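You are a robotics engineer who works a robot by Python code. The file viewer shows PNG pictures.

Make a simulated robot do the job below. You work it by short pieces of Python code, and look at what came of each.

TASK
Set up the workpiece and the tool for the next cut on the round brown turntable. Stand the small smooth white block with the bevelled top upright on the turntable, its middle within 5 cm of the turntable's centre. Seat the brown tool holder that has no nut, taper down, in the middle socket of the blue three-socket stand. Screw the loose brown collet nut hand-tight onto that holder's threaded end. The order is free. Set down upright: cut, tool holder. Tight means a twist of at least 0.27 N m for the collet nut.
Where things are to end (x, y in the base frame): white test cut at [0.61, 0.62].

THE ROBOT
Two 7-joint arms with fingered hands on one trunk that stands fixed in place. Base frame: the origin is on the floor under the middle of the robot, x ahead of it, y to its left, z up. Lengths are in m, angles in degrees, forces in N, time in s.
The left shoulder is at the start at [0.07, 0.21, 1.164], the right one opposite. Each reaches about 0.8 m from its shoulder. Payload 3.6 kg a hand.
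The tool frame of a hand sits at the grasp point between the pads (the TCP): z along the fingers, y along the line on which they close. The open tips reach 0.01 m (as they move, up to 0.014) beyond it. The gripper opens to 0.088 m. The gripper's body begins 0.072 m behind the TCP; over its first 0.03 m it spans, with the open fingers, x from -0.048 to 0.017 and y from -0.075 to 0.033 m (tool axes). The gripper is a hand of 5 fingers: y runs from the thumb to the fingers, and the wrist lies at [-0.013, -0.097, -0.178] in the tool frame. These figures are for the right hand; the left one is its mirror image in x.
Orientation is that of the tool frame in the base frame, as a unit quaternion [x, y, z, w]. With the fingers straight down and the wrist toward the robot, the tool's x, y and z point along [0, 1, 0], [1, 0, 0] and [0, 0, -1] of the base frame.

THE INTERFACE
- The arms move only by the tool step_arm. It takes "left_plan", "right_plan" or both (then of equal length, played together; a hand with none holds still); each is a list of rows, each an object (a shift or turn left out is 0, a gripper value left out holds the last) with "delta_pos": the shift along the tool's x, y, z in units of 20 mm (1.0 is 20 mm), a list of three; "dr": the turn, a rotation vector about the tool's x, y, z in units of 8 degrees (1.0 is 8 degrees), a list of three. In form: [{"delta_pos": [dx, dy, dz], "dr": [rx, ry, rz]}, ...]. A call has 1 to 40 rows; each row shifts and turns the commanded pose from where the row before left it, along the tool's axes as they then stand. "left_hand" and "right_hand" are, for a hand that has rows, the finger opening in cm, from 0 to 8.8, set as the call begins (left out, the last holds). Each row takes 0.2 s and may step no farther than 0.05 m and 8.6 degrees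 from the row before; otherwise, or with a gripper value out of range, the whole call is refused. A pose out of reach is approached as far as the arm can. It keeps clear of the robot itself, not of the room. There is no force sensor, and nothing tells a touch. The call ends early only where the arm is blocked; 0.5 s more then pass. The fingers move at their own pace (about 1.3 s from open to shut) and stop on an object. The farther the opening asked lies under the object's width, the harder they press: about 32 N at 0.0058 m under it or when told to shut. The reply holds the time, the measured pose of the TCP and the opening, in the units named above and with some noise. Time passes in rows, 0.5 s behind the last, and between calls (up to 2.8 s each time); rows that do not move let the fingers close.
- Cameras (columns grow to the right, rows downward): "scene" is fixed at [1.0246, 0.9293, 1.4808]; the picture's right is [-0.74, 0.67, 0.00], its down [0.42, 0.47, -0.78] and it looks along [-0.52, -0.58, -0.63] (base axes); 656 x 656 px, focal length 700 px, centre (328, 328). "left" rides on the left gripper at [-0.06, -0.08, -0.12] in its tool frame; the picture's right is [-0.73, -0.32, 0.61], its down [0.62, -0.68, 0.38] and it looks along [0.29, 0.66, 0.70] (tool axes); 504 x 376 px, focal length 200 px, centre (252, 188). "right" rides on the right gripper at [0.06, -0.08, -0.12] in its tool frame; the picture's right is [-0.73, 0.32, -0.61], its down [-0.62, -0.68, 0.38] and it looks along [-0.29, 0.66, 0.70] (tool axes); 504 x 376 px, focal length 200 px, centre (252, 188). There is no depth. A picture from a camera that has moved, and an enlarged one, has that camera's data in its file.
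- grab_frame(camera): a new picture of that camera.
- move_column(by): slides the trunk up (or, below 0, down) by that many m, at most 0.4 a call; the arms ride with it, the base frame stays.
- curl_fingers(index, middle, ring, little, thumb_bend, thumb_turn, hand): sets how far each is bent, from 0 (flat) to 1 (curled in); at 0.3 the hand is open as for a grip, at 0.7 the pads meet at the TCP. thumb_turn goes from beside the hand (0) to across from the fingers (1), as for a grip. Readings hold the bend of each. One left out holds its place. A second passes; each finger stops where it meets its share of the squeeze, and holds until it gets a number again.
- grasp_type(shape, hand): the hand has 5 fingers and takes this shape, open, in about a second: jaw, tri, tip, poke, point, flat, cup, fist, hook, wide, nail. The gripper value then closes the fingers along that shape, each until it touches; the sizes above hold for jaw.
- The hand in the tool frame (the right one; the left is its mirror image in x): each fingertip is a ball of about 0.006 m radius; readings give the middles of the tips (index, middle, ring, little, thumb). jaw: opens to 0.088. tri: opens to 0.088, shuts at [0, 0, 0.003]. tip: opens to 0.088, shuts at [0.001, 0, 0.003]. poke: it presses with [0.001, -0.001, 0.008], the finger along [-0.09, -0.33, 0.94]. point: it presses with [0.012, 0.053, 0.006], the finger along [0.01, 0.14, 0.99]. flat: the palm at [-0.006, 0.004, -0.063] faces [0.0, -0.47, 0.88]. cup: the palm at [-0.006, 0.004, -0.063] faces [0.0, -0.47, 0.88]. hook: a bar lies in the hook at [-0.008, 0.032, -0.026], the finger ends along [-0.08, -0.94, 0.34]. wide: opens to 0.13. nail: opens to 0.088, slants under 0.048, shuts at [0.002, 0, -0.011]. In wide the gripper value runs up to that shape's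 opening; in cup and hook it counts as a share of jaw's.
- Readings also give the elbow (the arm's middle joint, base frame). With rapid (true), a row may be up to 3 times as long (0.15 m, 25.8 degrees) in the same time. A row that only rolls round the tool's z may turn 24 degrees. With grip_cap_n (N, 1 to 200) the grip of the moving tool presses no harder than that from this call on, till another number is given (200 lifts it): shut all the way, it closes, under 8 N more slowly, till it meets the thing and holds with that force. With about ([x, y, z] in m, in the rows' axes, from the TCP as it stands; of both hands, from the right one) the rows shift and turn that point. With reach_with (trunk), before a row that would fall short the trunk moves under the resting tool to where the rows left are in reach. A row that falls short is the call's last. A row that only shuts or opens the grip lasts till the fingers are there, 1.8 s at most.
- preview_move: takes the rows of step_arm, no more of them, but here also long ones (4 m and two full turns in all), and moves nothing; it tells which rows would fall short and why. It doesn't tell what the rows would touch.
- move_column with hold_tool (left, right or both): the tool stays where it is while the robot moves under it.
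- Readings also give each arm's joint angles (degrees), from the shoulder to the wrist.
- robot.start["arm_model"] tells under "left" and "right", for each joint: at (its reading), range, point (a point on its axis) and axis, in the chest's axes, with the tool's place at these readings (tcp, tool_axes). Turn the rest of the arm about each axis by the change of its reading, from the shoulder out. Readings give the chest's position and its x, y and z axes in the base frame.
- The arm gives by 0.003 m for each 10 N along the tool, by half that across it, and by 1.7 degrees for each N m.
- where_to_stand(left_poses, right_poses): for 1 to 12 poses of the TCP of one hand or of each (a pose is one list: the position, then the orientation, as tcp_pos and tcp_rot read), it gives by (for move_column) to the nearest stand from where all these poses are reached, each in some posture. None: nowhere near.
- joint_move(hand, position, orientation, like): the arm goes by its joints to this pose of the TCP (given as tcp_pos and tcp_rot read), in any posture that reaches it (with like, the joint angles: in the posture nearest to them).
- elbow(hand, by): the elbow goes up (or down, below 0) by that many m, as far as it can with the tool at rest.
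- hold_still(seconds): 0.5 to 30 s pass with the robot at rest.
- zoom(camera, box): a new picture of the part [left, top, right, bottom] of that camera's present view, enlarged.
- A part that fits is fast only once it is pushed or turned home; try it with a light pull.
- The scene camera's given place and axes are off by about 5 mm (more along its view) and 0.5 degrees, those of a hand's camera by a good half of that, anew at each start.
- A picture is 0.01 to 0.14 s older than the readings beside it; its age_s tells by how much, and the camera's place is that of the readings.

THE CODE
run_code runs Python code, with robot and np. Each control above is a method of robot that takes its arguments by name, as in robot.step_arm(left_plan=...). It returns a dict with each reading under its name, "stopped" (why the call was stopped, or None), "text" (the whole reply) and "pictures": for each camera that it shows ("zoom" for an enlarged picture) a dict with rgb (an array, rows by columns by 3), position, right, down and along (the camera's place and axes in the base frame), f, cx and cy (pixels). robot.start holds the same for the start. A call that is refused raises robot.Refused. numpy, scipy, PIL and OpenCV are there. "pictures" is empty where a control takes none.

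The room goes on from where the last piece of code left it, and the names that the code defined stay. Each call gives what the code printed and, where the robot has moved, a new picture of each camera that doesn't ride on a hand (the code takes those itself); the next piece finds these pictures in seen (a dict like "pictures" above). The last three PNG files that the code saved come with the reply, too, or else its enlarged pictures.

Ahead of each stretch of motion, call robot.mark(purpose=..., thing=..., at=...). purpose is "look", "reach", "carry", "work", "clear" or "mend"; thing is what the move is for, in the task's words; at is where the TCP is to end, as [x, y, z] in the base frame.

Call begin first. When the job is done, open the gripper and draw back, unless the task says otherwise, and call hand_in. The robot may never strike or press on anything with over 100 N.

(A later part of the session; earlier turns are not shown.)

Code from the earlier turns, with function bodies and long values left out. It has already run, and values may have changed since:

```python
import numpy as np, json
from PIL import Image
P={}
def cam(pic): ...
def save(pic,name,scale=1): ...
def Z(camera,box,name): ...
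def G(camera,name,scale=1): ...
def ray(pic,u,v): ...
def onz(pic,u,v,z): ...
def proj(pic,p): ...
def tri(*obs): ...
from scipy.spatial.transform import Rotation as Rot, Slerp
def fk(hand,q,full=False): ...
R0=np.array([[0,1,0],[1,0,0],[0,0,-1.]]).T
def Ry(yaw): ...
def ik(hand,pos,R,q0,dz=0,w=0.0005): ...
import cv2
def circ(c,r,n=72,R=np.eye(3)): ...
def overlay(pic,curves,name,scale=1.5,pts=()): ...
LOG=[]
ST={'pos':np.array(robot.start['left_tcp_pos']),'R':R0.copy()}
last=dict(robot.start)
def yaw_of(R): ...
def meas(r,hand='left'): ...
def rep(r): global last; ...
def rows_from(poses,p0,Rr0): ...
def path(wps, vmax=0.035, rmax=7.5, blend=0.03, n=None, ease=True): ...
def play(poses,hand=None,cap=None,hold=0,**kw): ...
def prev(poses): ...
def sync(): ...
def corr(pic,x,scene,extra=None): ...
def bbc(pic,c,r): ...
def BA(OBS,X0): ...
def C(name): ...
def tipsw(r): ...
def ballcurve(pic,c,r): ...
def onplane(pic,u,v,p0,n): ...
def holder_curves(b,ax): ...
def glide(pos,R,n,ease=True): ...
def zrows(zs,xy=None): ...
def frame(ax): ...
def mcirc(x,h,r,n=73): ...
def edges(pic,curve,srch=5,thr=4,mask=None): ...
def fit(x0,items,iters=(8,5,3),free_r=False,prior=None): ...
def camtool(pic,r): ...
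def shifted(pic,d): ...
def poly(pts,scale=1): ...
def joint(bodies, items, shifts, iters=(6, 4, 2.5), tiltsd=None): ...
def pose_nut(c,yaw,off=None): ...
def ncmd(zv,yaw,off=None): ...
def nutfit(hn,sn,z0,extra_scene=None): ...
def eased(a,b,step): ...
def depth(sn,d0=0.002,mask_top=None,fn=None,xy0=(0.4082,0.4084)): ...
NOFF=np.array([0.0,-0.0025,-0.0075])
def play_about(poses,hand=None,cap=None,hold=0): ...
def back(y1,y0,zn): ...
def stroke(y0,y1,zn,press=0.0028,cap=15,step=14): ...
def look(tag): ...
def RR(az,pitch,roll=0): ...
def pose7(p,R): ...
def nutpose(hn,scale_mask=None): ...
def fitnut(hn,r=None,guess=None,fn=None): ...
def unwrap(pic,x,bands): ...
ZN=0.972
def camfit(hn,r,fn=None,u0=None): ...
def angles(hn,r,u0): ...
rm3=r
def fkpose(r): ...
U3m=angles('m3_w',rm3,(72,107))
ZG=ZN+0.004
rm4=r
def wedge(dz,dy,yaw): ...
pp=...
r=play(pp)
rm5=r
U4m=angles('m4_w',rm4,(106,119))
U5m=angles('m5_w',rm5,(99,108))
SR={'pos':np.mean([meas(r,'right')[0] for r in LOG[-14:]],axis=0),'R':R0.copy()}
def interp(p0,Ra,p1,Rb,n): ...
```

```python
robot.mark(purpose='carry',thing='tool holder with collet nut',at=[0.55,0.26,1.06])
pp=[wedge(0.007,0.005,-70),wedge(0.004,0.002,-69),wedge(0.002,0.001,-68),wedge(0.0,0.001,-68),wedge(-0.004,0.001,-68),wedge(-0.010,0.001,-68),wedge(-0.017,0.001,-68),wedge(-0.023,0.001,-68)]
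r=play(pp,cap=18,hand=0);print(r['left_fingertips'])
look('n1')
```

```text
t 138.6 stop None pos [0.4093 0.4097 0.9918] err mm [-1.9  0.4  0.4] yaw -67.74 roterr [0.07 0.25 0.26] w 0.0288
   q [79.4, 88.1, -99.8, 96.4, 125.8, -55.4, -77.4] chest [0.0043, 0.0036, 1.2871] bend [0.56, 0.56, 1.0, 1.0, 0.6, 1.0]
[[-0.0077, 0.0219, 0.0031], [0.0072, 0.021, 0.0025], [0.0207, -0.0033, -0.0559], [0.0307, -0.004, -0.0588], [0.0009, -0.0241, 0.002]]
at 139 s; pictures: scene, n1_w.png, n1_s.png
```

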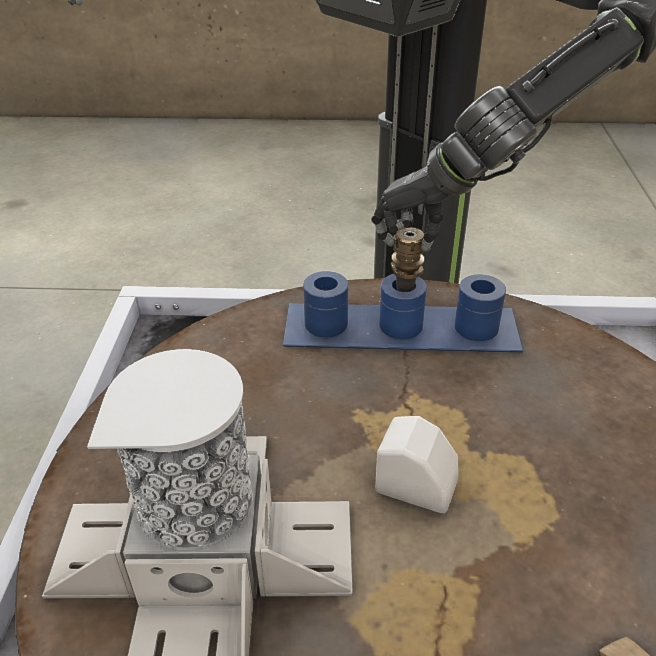

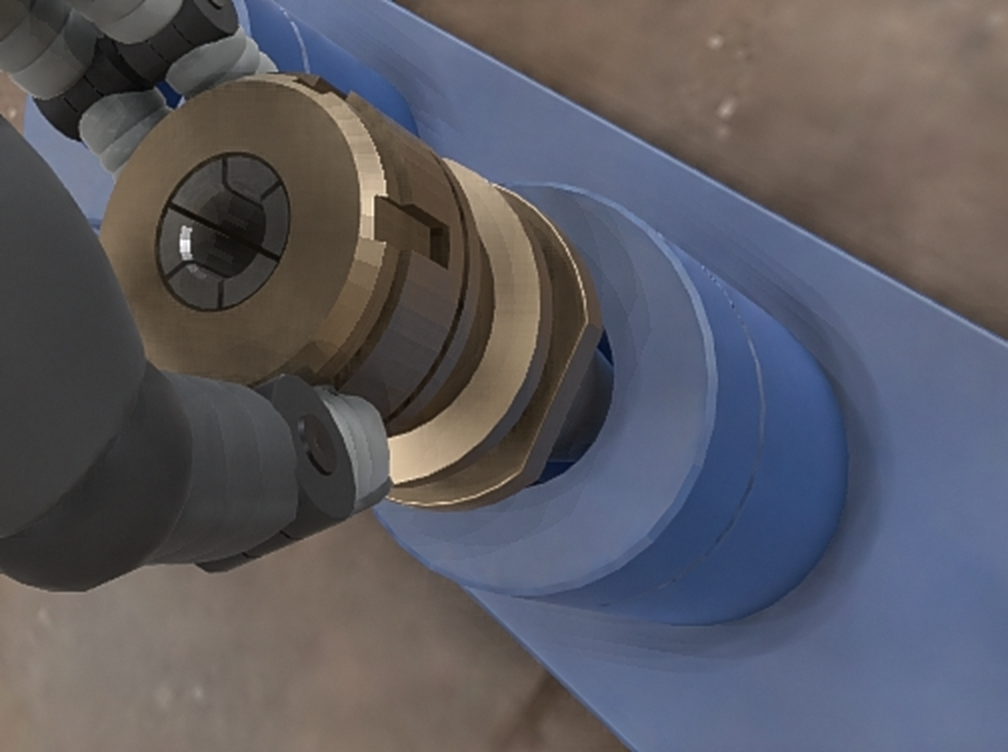

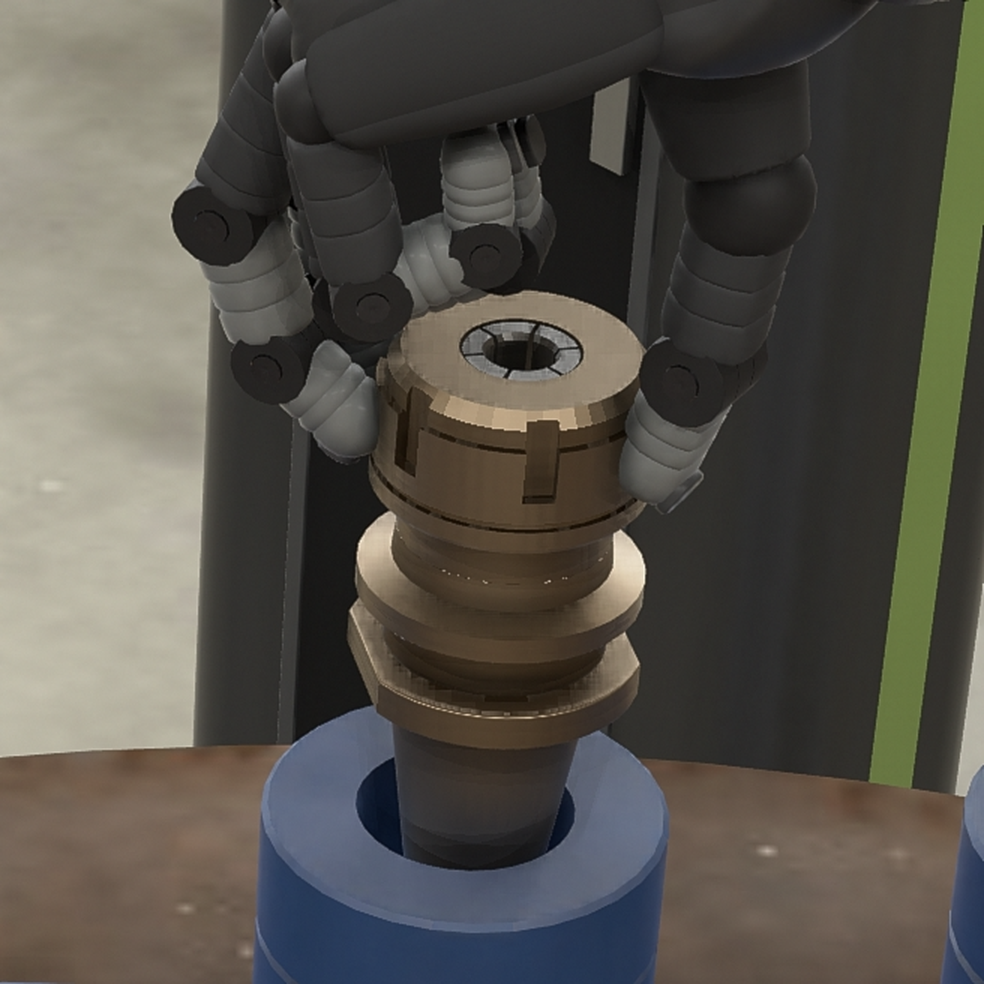

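```python
lastR=None
def play2(lp=None,rp=None,lh=None,rh=None,cap=None):
    a={}
    if lp: a['left_plan']=rows_from(lp,ST['pos'],ST['R'])
    if rp: a['right_plan']=rows_from(rp,SR['pos'],SR['R'])
    if lh is not None:a['left_hand']=lh
    if rh is not None:a['right_hand']=rh
    if cap is not None:a['grip_cap_n']=cap
    r=robot.step_arm(**a)
    if lp: ST['pos'],ST['R']=lp[-1][0].copy(),lp[-1][1].copy()
    if rp: SR['pos'],SR['R']=rp[-1][0].copy(),rp[-1][1].copy()
    rep(r);p,R=meas(r,'right')
    print('   R pos',p,'err',np.round((p-SR['pos'])*1000,1),'roterr',np.round(np.degrees(Rot.from_matrix(R@SR['R'].T).as_rotvec()),2),'w',r['right_grip_width'],'q',r['right_joint angles'],'bend',r['right_bend'])
    print('   tips L',r['left_fingertips'][:2],r['left_fingertips'][4],'R',r['right_fingertips'])
    return r
r=play(zrows([0.996,1.004,1.013,1.021,1.027,1.030]));print(r['left_fingertips'])
Z('left',[222,185,374,298],'n2_w')
a=P['n1_w']['rgb'][50:170,65:190].astype(float).mean(2);b=P['n2_w']['rgb'][50:170,65:190].astype(float).mean(2)
print('nut shift in hand px',cv2.phaseCorrelate(a,b))
Image.fromarray(np.hstack([P['n1_w']['rgb'][:300,:340],P['n2_w']['rgb'][:300,:340]])).resize((1360,600),Image.LANCZOS).save('o1.png')
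```

```text
t 140.5 stop None pos [0.4089 0.4084 1.0313] err mm [-2.3 -0.9  1.3] yaw -67.74 roterr [0.07 0.25 0.26] w 0.0295
   q [82.2, 90.1, -95.7, 99.0, 123.8, -60.7, -72.3] chest [0.0044, 0.0037, 1.2871] bend [0.56, 0.57, 1.0, 1.0, 0.55, 0.99]
[[-0.0073, 0.0214, 0.0025], [0.0074, 0.0198, 0.0034], [0.0207, -0.0033, -0.0559], [0.0307, -0.004, -0.0588], [-0.0016, -0.0238, 0.0033]]
nut shift in hand px ((4.191070847522113, -2.3431179801160056), 0.4867781434622443)
at 141 s; pictures: scene, n2_w.png, o1.png
```

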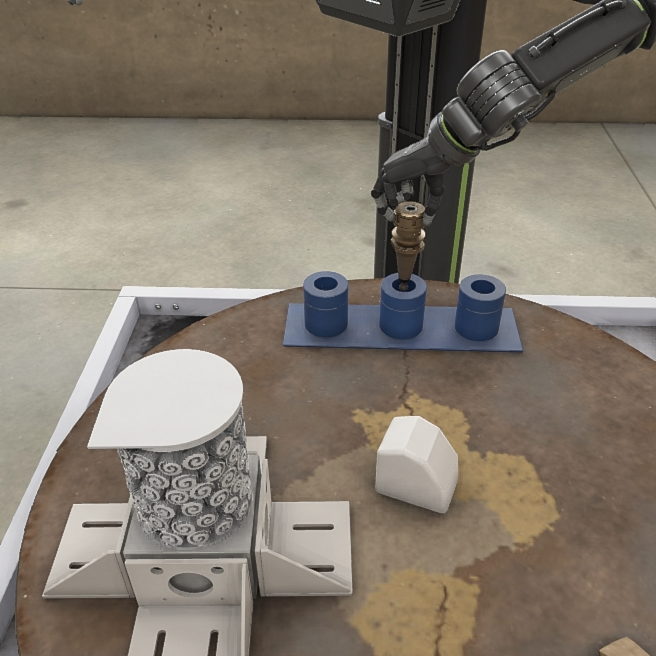

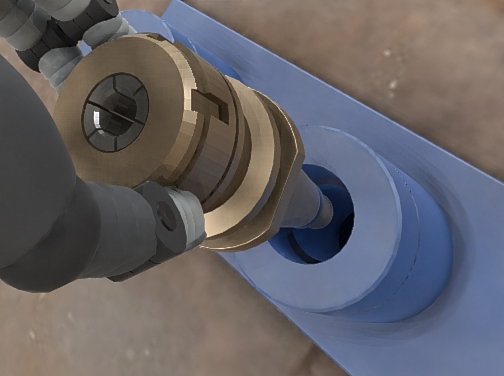

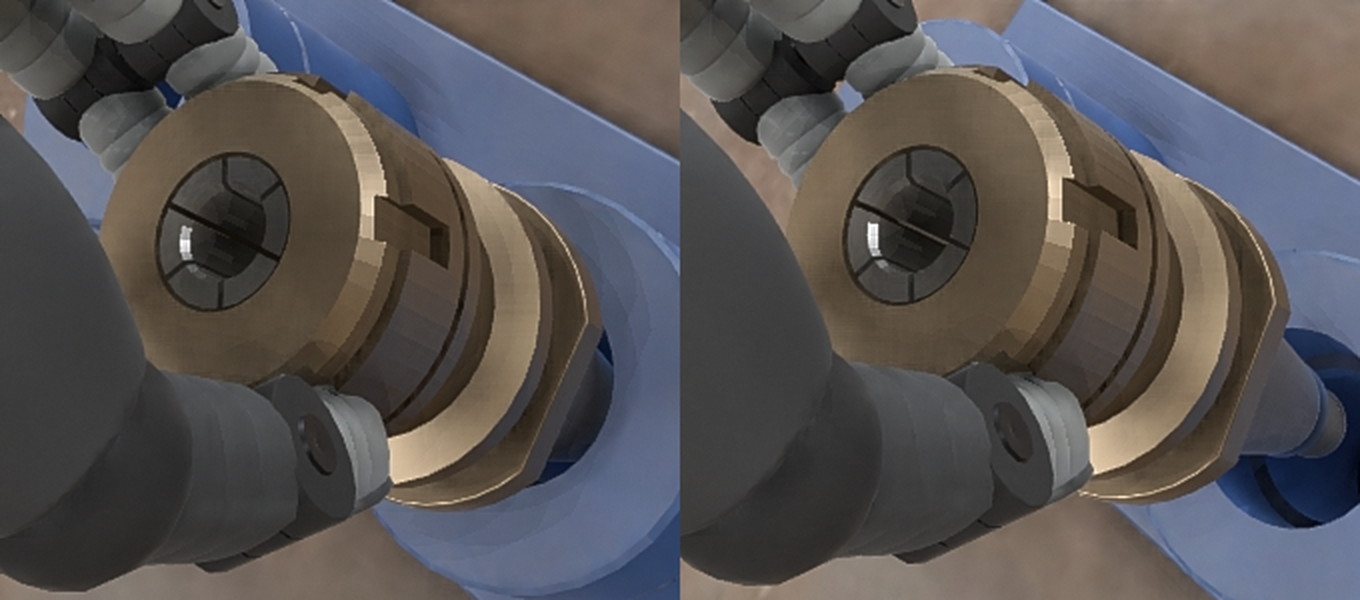

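```python
M=np.array([0.545,0.255,1.06]);YM=5
p0=ST['pos'].copy()
lp=path([([p0[0],p0[1],1.062],-66),(M,YM)],vmax=0.016,rmax=5,blend=0.015)
Rg=RR(95,0);gp=M+[0,0,-0.040]-0.085*Rg[:,2]
n=len(lp)
k=np.arange(n);w=np.minimum(1,np.minimum((k+1)/3,(n-k)/4));u=np.cumsum(w)/w.sum()
sl=Slerp([0,1],Rot.from_matrix([SR['R'],Rg]))
mid=np.array([0.565,0.07,1.06])
rp=[((1-t)**2*SR['pos']+2*t*(1-t)*mid+t*t*gp,sl(min(t,1)).as_matrix()) for t in u]
print(n,robot.preview_move(left_plan=rows_from(lp,ST['pos'],ST['R']),right_plan=rows_from(rp+[],SR['pos'],SR['R']))['text'])
print('min TCP distance',min(np.linalg.norm(a[0]-b[0]) for a,b in zip(lp,rp)))
```

```text
19 every row is in reach
left fingertips at the last pose, as now bent (base frame): [[0.566, 0.249, 1.057], [0.563, 0.264, 1.057], [0.538, 0.275, 1.115], [0.537, 0.285, 1.119], [0.52, 0.251, 1.057]]
right fingertips at the last pose, as now bent (base frame): [[0.6, 0.176, 1.025], [0.601, 0.177, 1.011], [0.601, 0.174, 0.997], [0.6, 0.158, 0.984], [0.501, 0.167, 1.02]]
min TCP distance 0.09394147114027972
at 141 s; pictures: scene
```

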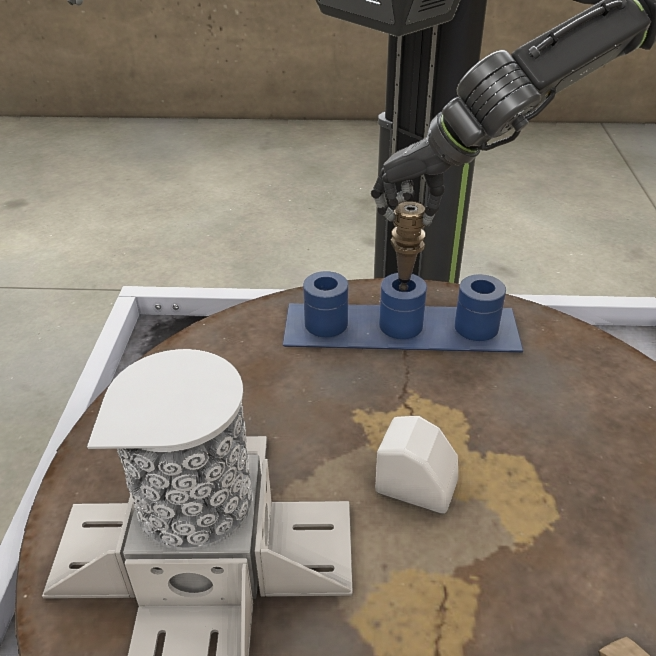

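```python
r=play2(lp,rp,cap=16)
Z('left',[222,185,374,298],'n3_w');save(P['n3_w'],'n3_w.png',2)
G('right','r3',2)
c=proj(C('s0'),M-[0,0,0.03]);print(c)
BOX=[int(c[0])-70,int(c[1])-70,int(c[0])+70,int(c[1])+70]
Z('scene',BOX,'n3_s');save(P['n3_s'],'n3_s.png',1.5)
```

```text
t 144.9 stop None pos [0.5457 0.2567 1.0613] err mm [0.7 1.7 1.3] yaw 4.94 roterr [ 0.25 -0.07 -0.06] w 0.0292
   q [88.8, 61.5, -97.1, 112.9, 52.1, -64.7, 66.6] chest [0.0046, 0.0017, 1.2861] bend [0.56, 0.57, 1.0, 1.0, 0.55, 1.0]
   R pos [0.553  0.1708 1.0202] err [0.6 0.5 0.2] roterr [0.   0.   0.16] w 0.0879 q [45.8, 11.1, -74.4, 70.1, -140.2, -10.2, -82.6] bend [0.3, 0.3, 0.3, 0.3, 0.3, 0.97]
   tips L [[-0.0073, 0.0214, 0.0025], [0.0074, 0.0198, 0.0034]] [-0.0006, -0.0237, 0.0028] R [[0.0049, 0.0491, 0.0015], [-0.0093, 0.0505, 0.0033], [-0.024, 0.0502, 0.0014], [-0.0363, 0.0483, -0.0162], [-0.0003, -0.0494, 0.0008]]
[254.4436 205.5549]
at 145 s; pictures: scene, n3_w.png, r3.png, n3_s.png
```

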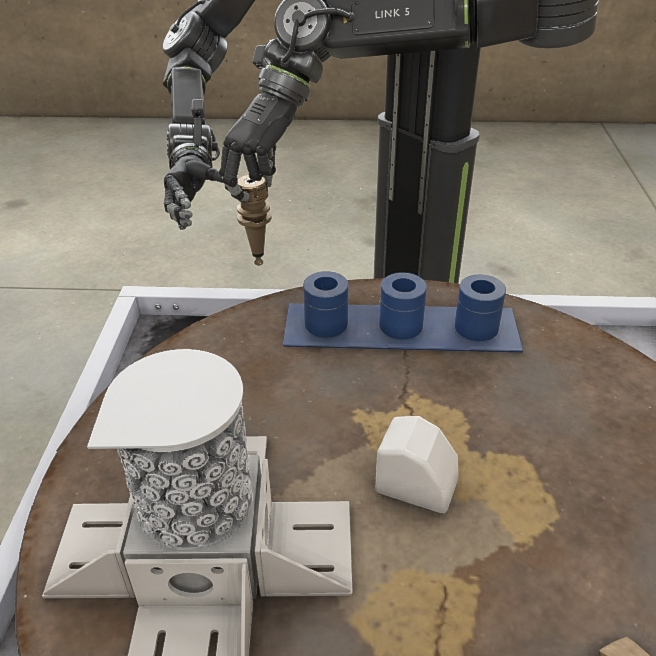

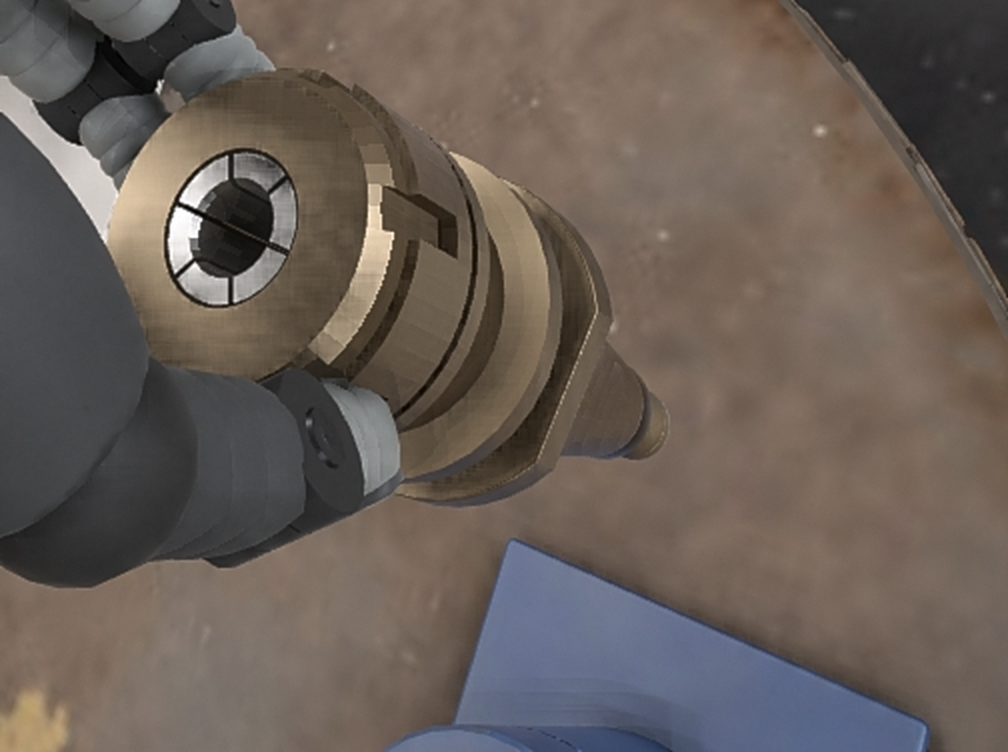

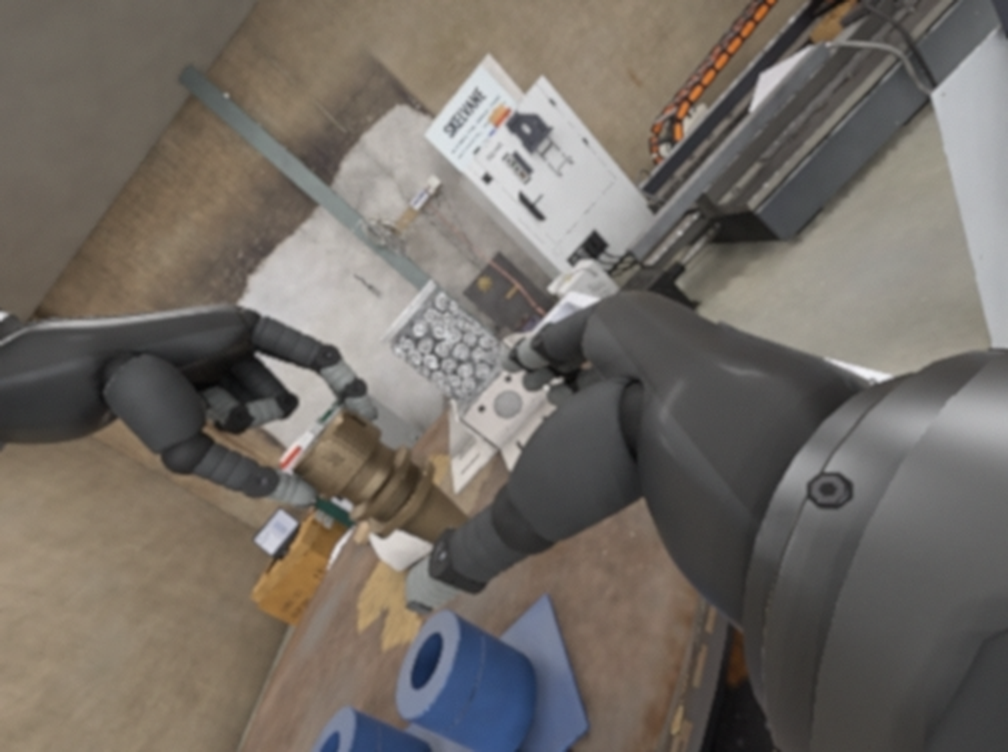

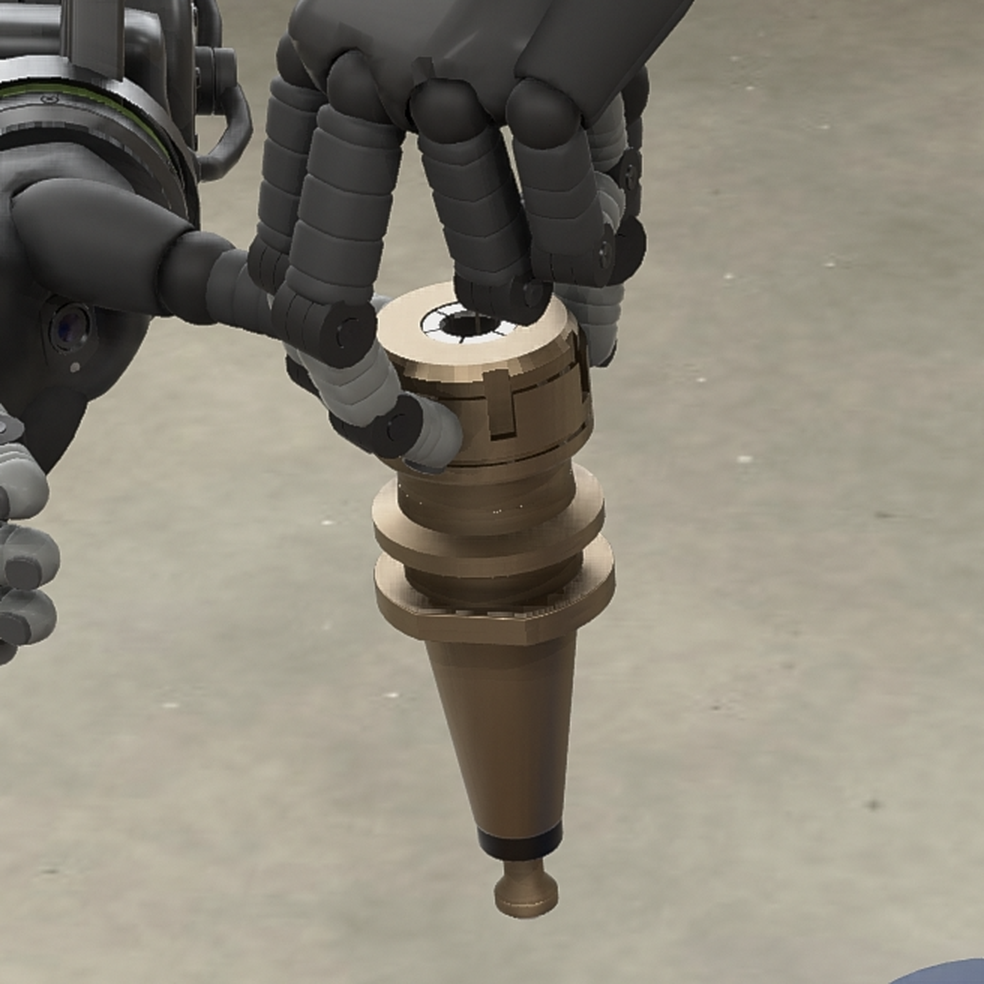

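```python
p,R=meas(last)
hp=shifted(C('n3_w'),ST['pos']+np.array([-0.001,0.0005,0.0005])+R@np.array([-0.0601,-0.0796,-0.1199])-P['n3_w']['position'])
top=tri((C('n3_s'),470/1.5,323/1.5),(hp,231/2,227/2));stud=tri((C('n3_s'),526/1.5,890/1.5),(hp,646/2,425/2))
print(top,stud);ax=top[0]-stud[0];print(np.linalg.norm(ax));ax/=np.linalg.norm(ax);print(ax)
x=np.r_[top[0],ax[0]/ax[2],ax[1]/ax[2]]
cur=[mcirc(x,0,0.018),mcirc(x,-0.0374,0.022),mcirc(x,-0.051,0.023),mcirc(x,-0.123,0.006)]
Z('right',[130,185,256,280],'r3z')
overlay(C('n3_s'),cur,'o1',1.5);overlay(hp,cur,'o2',2);overlay(P['r3z'],cur,'o3',2)
print('groove',top[0]-ax*0.046,'nut in tool',R.T@(top[0]-ST['pos']))
```

```text
(array([0.5433, 0.2503, 1.0634]), [np.float64(0.0007470302809517721), np.float64(0.0007470302809516997)]) (array([0.5416, 0.2509, 0.9379]), [np.float64(0.0005547120940872588), np.float64(0.0005547120940870977)])
0.12557791950545433
[ 0.0141 -0.0049  0.9999]
groove [0.5427 0.2506 1.0174] nut in tool [-0.0045 -0.0021 -0.0035]
at 145 s; pictures: o1.png, o2.png, o3.png
```

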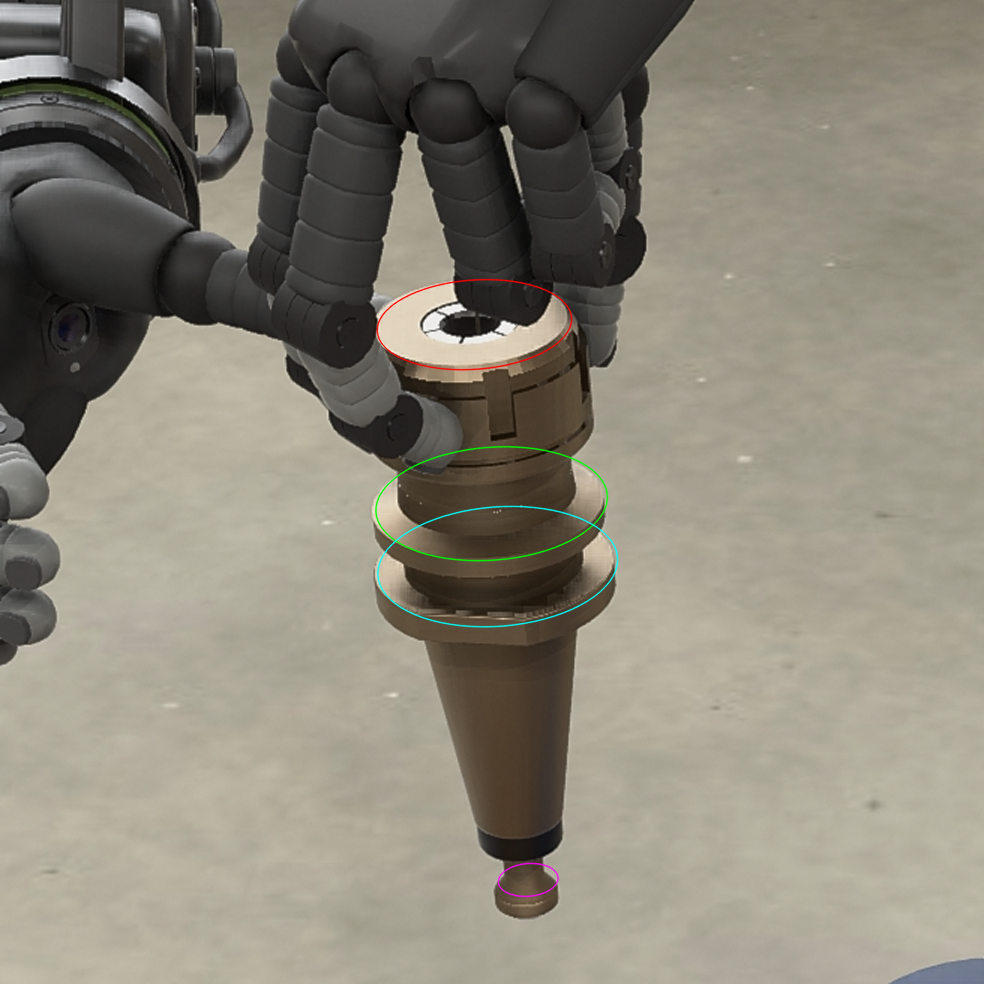

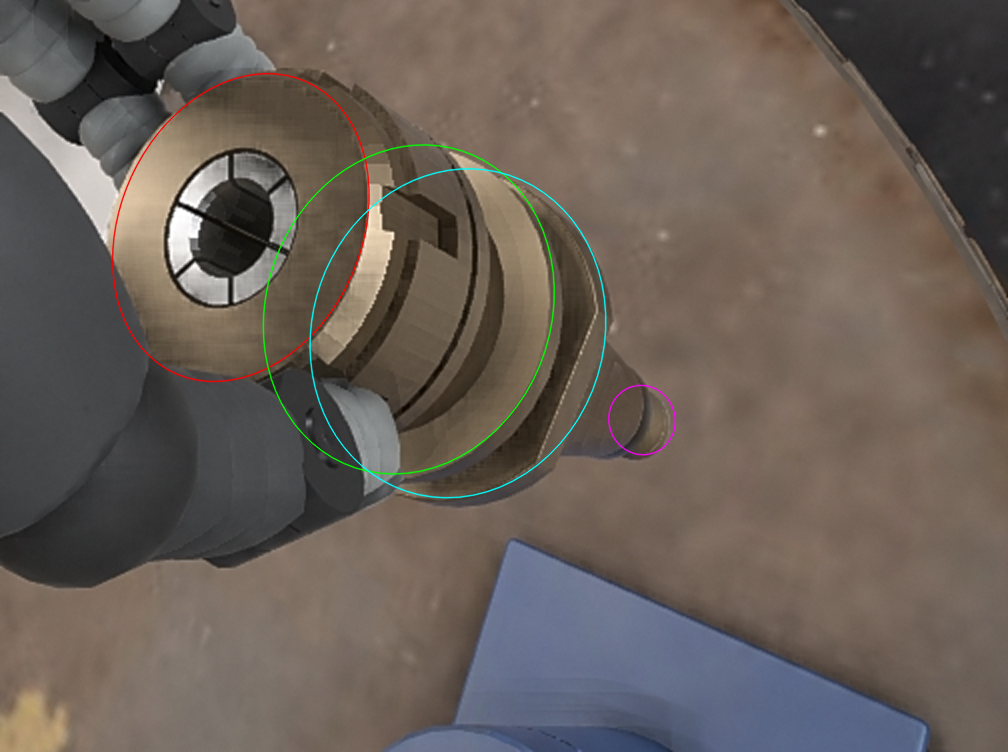

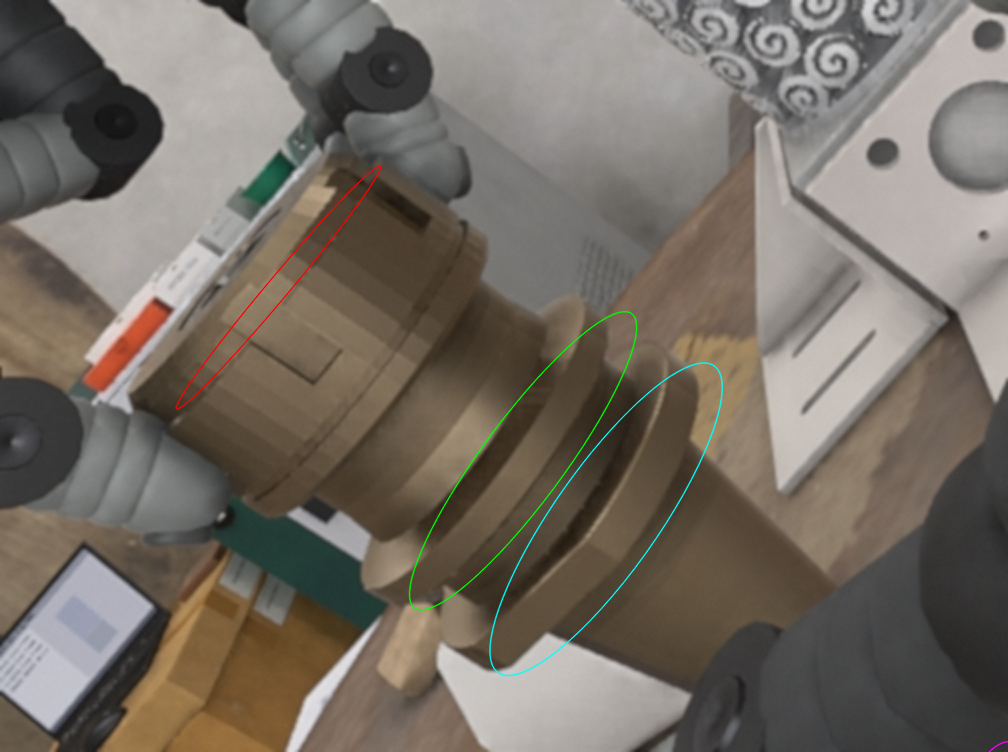

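```python
pr,Rr=meas(last,'right')
TR=[pr+Rr@np.array(t) for t in last['right_fingertips']]
Z('scene',[145,140,255,250],'n3_r')
overlay(C('n3_r'),[ballcurve(C('n3_r'),t,0.006) for t in TR]+[ballcurve(C('n3_r'),t,0.006) for t in [tipsw(last)[i] for i in (0,1,4)]],'o1',1.5)
Z('right',[170,160,338,320],'r3t')
overlay(P['r3t'],[ballcurve(P['r3t'],t,0.006) for t in TR]+[ballcurve(P['r3t'],t,0.006) for t in [tipsw(last)[i] for i in (0,1,4)]],'o2',2)
print(Rr.T@(P['r3t']['position']-pr))
```

```text
[ 0.0584 -0.0815 -0.119 ]
at 145 s; pictures: o1.png, r3t.png, o2.png
```

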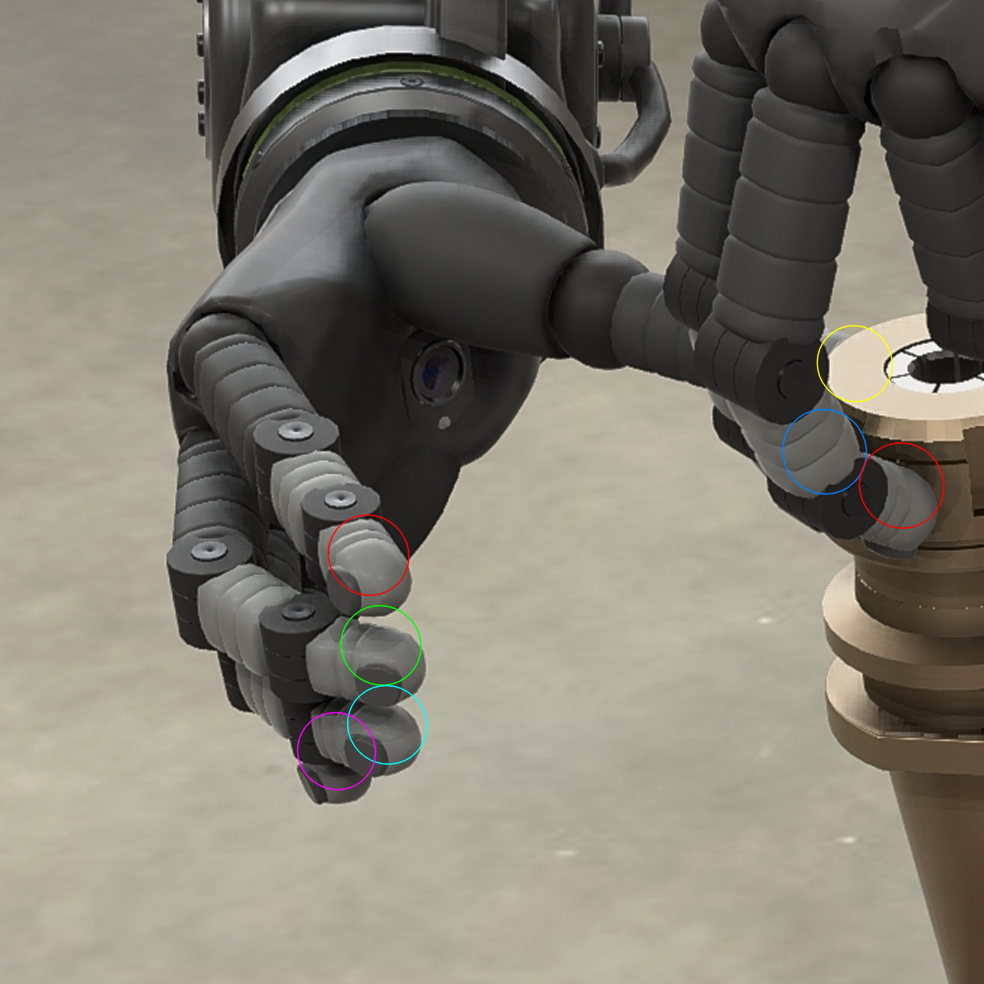

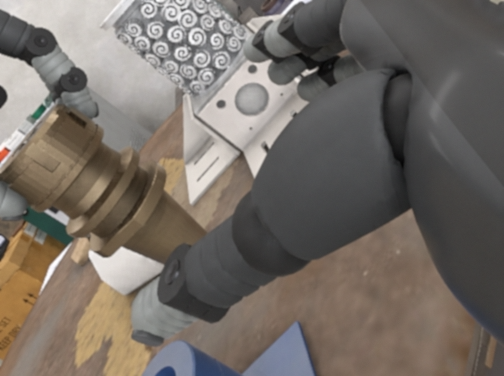

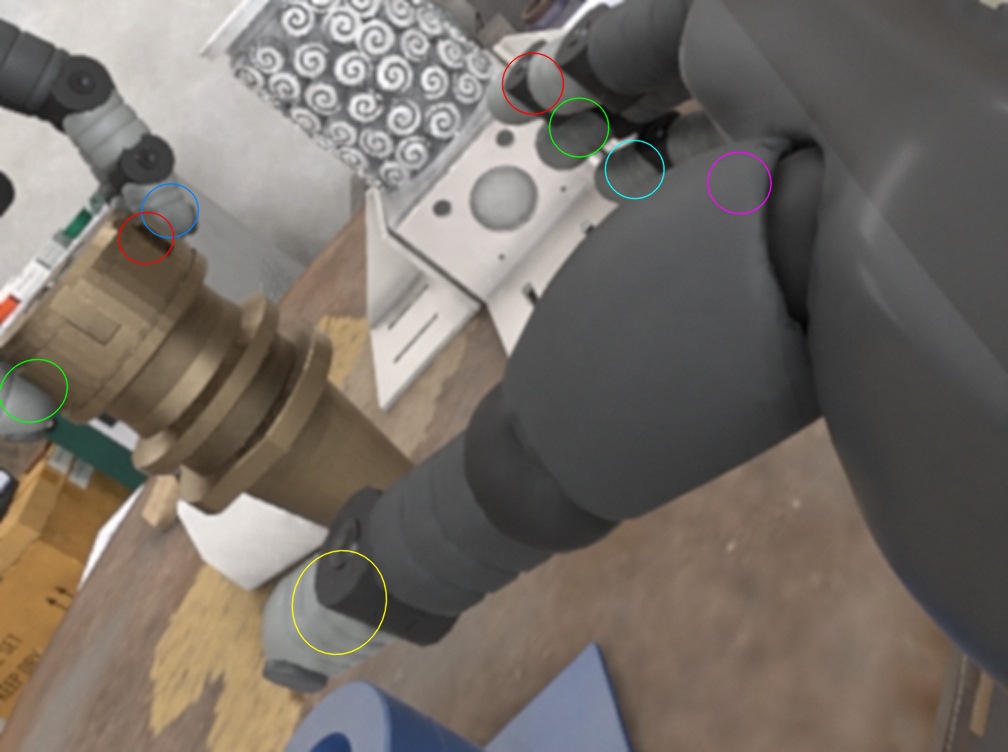

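```python
GR=np.array([0.5432,0.2515,1.020])
robot.mark(purpose='reach',thing='tool holder (to hold it against the twist)',at=[float(v) for v in GR])
def line(p0,p1,R,n):
    k=np.arange(n);w=np.minimum(1,np.minimum((k+1)/2,(n-k)/3.5));u=np.cumsum(w)/w.sum()
    return [(p0+(p1-p0)*t,R) for t in u]
r=play2(rp=line(SR['pos'],GR,Rg,8),rh=7.2,cap=200)
Z('scene',BOX,'n4_s');save(P['n4_s'],'n4_s.png',1.5)
Z('right',[170,160,338,286],'r4');save(P['r4'],'r4.png',2)
Z('left',[222,185,374,298],'n4_w');save(P['n4_w'],'n4_w.png',2)
```

```text
t 147.7 stop None pos [0.546  0.2566 1.0616] err mm [1.  1.6 1.6] yaw 4.94 roterr [ 0.25 -0.07 -0.06] w 0.0292
   q [88.8, 61.4, -97.1, 112.9, 52.2, -64.8, 66.5] chest [0.0046, 0.0021, 1.2859] bend [0.56, 0.57, 1.0, 1.0, 0.55, 1.0]
   R pos [0.5415 0.2493 1.0203] err [-1.7 -2.2  0.3] roterr [-0.11 -0.    0.27] w 0.0724 q [45.2, -2.5, -73.0, 58.8, -135.6, -9.4, -91.8] bend [0.37, 0.37, 0.37, 0.37, 0.38, 0.98]
   tips L [[-0.0073, 0.0214, 0.0025], [0.0074, 0.0198, 0.0034]] [-0.0006, -0.0237, 0.0028] R [[0.0049, 0.0423, 0.0039], [-0.009, 0.0421, 0.0026], [-0.0229, 0.0434, 0.0002], [-0.036, 0.0425, -0.0133], [0.0, -0.0429, 0.0016]]
at 148 s; pictures: scene, n4_s.png, r4.png, n4_w.png
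```

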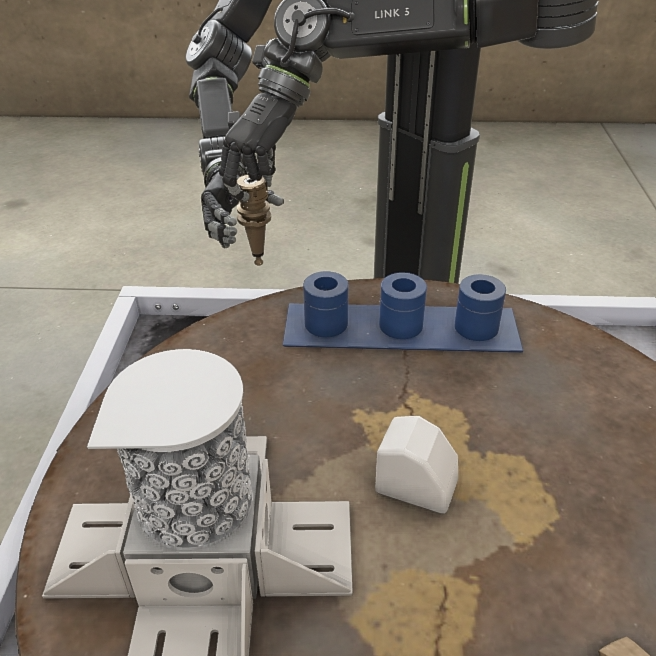

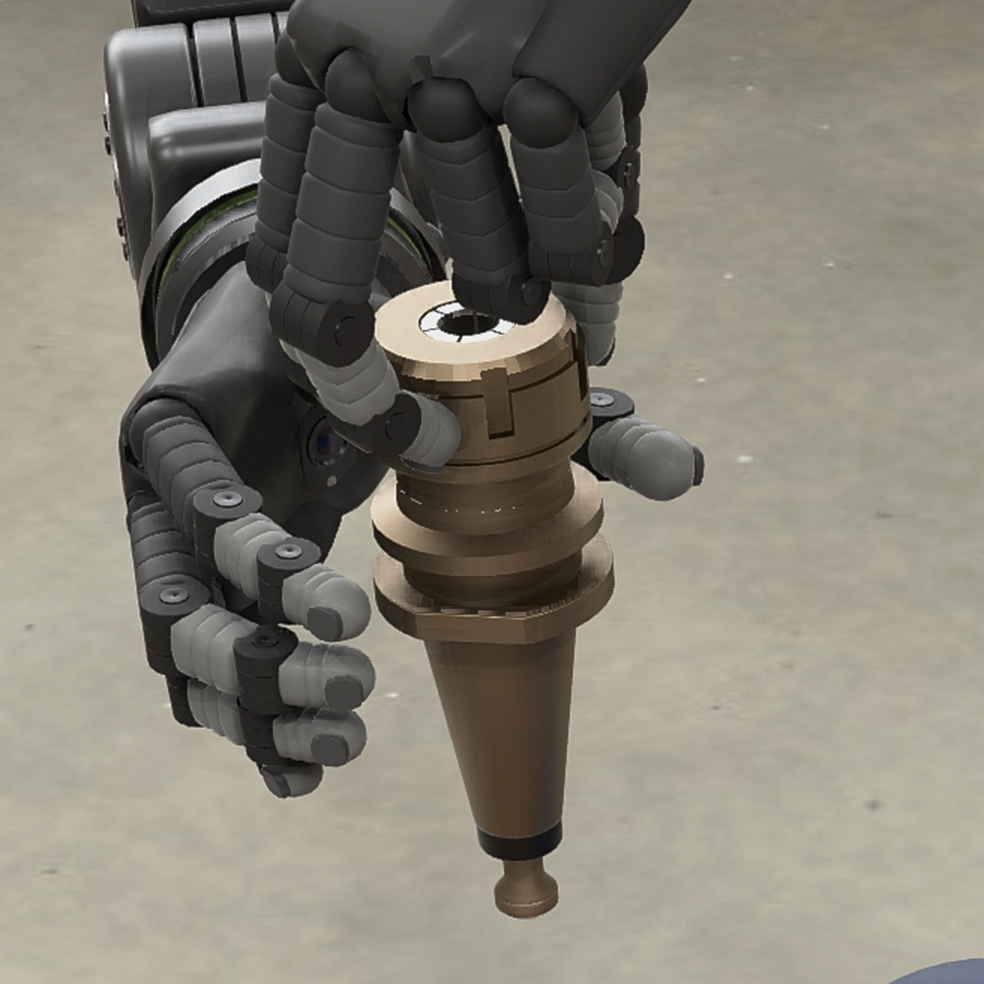

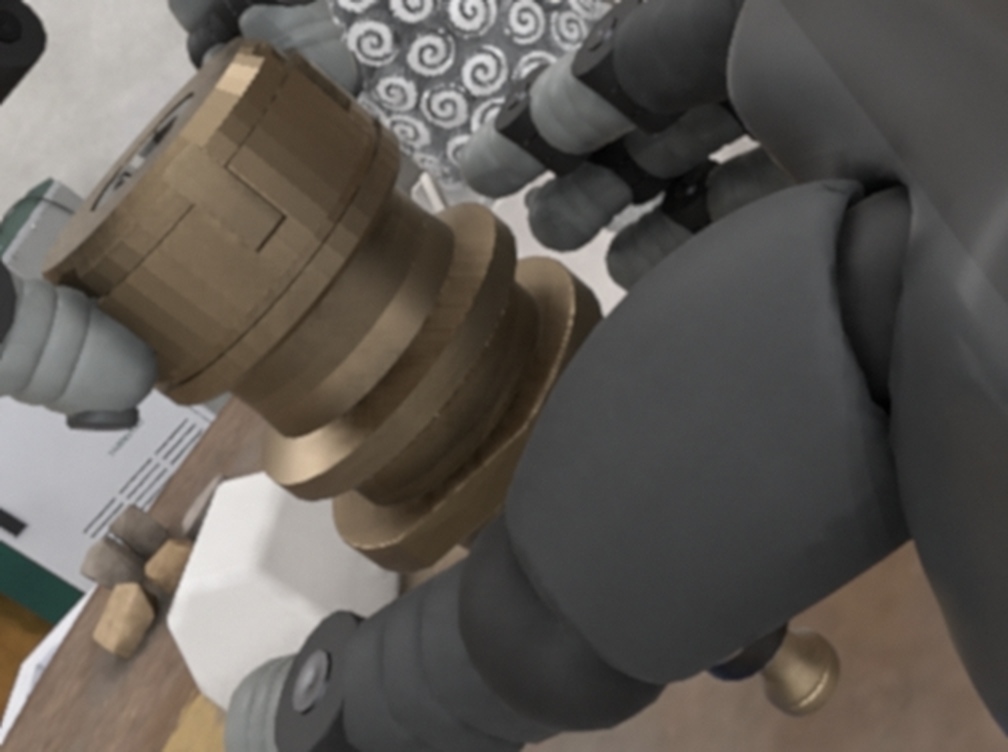

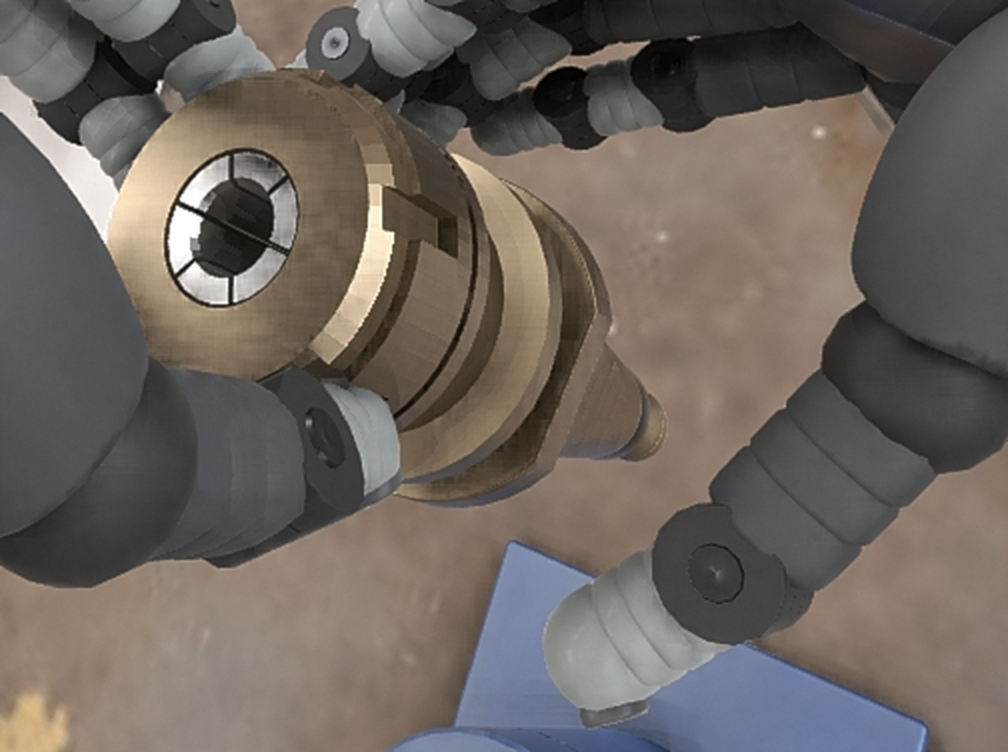

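```python
r=play2(rp=[(SR['pos'].copy(),Rg)]*6,rh=0,cap=28)
Z('scene',BOX,'n5_s');save(P['n5_s'],'n5_s.png',1.5)
Z('right',[170,160,338,286],'r5');save(P['r5'],'r5.png',2)
Z('left',[222,185,374,298],'n5_w');save(P['n5_w'],'n5_w.png',2);rn5=r
```

```text
t 150.4 stop None pos [0.5451 0.2566 1.0617] err mm [0.1 1.6 1.7] yaw 4.94 roterr [ 0.17 -0.15 -0.06] w 0.0293
   q [88.8, 61.5, -97.1, 113.0, 52.0, -64.7, 66.5] chest [0.0047, 0.0022, 1.2859] bend [0.56, 0.57, 1.0, 1.0, 0.55, 1.0]
   R pos [0.5425 0.2507 1.0199] err [-0.7 -0.8 -0.1] roterr [-0.12  0.22  0.27] w 0.0272 q [45.3, -2.5, -73.2, 58.8, -135.6, -9.4, -91.5] bend [0.55, 0.55, 0.56, 0.6, 0.59, 1.0]
   tips L [[-0.0073, 0.0214, 0.0025], [0.0074, 0.0198, 0.0034]] [-0.0006, -0.0237, 0.0028] R [[0.0059, 0.0222, 0.0031], [-0.0105, 0.0232, 0.0029], [-0.0235, 0.0215, -0.0001], [-0.0354, 0.0185, -0.01], [0.0009, -0.0166, 0.0025]]
at 150 s; pictures: scene, n5_s.png, r5.png, n5_w.png
```

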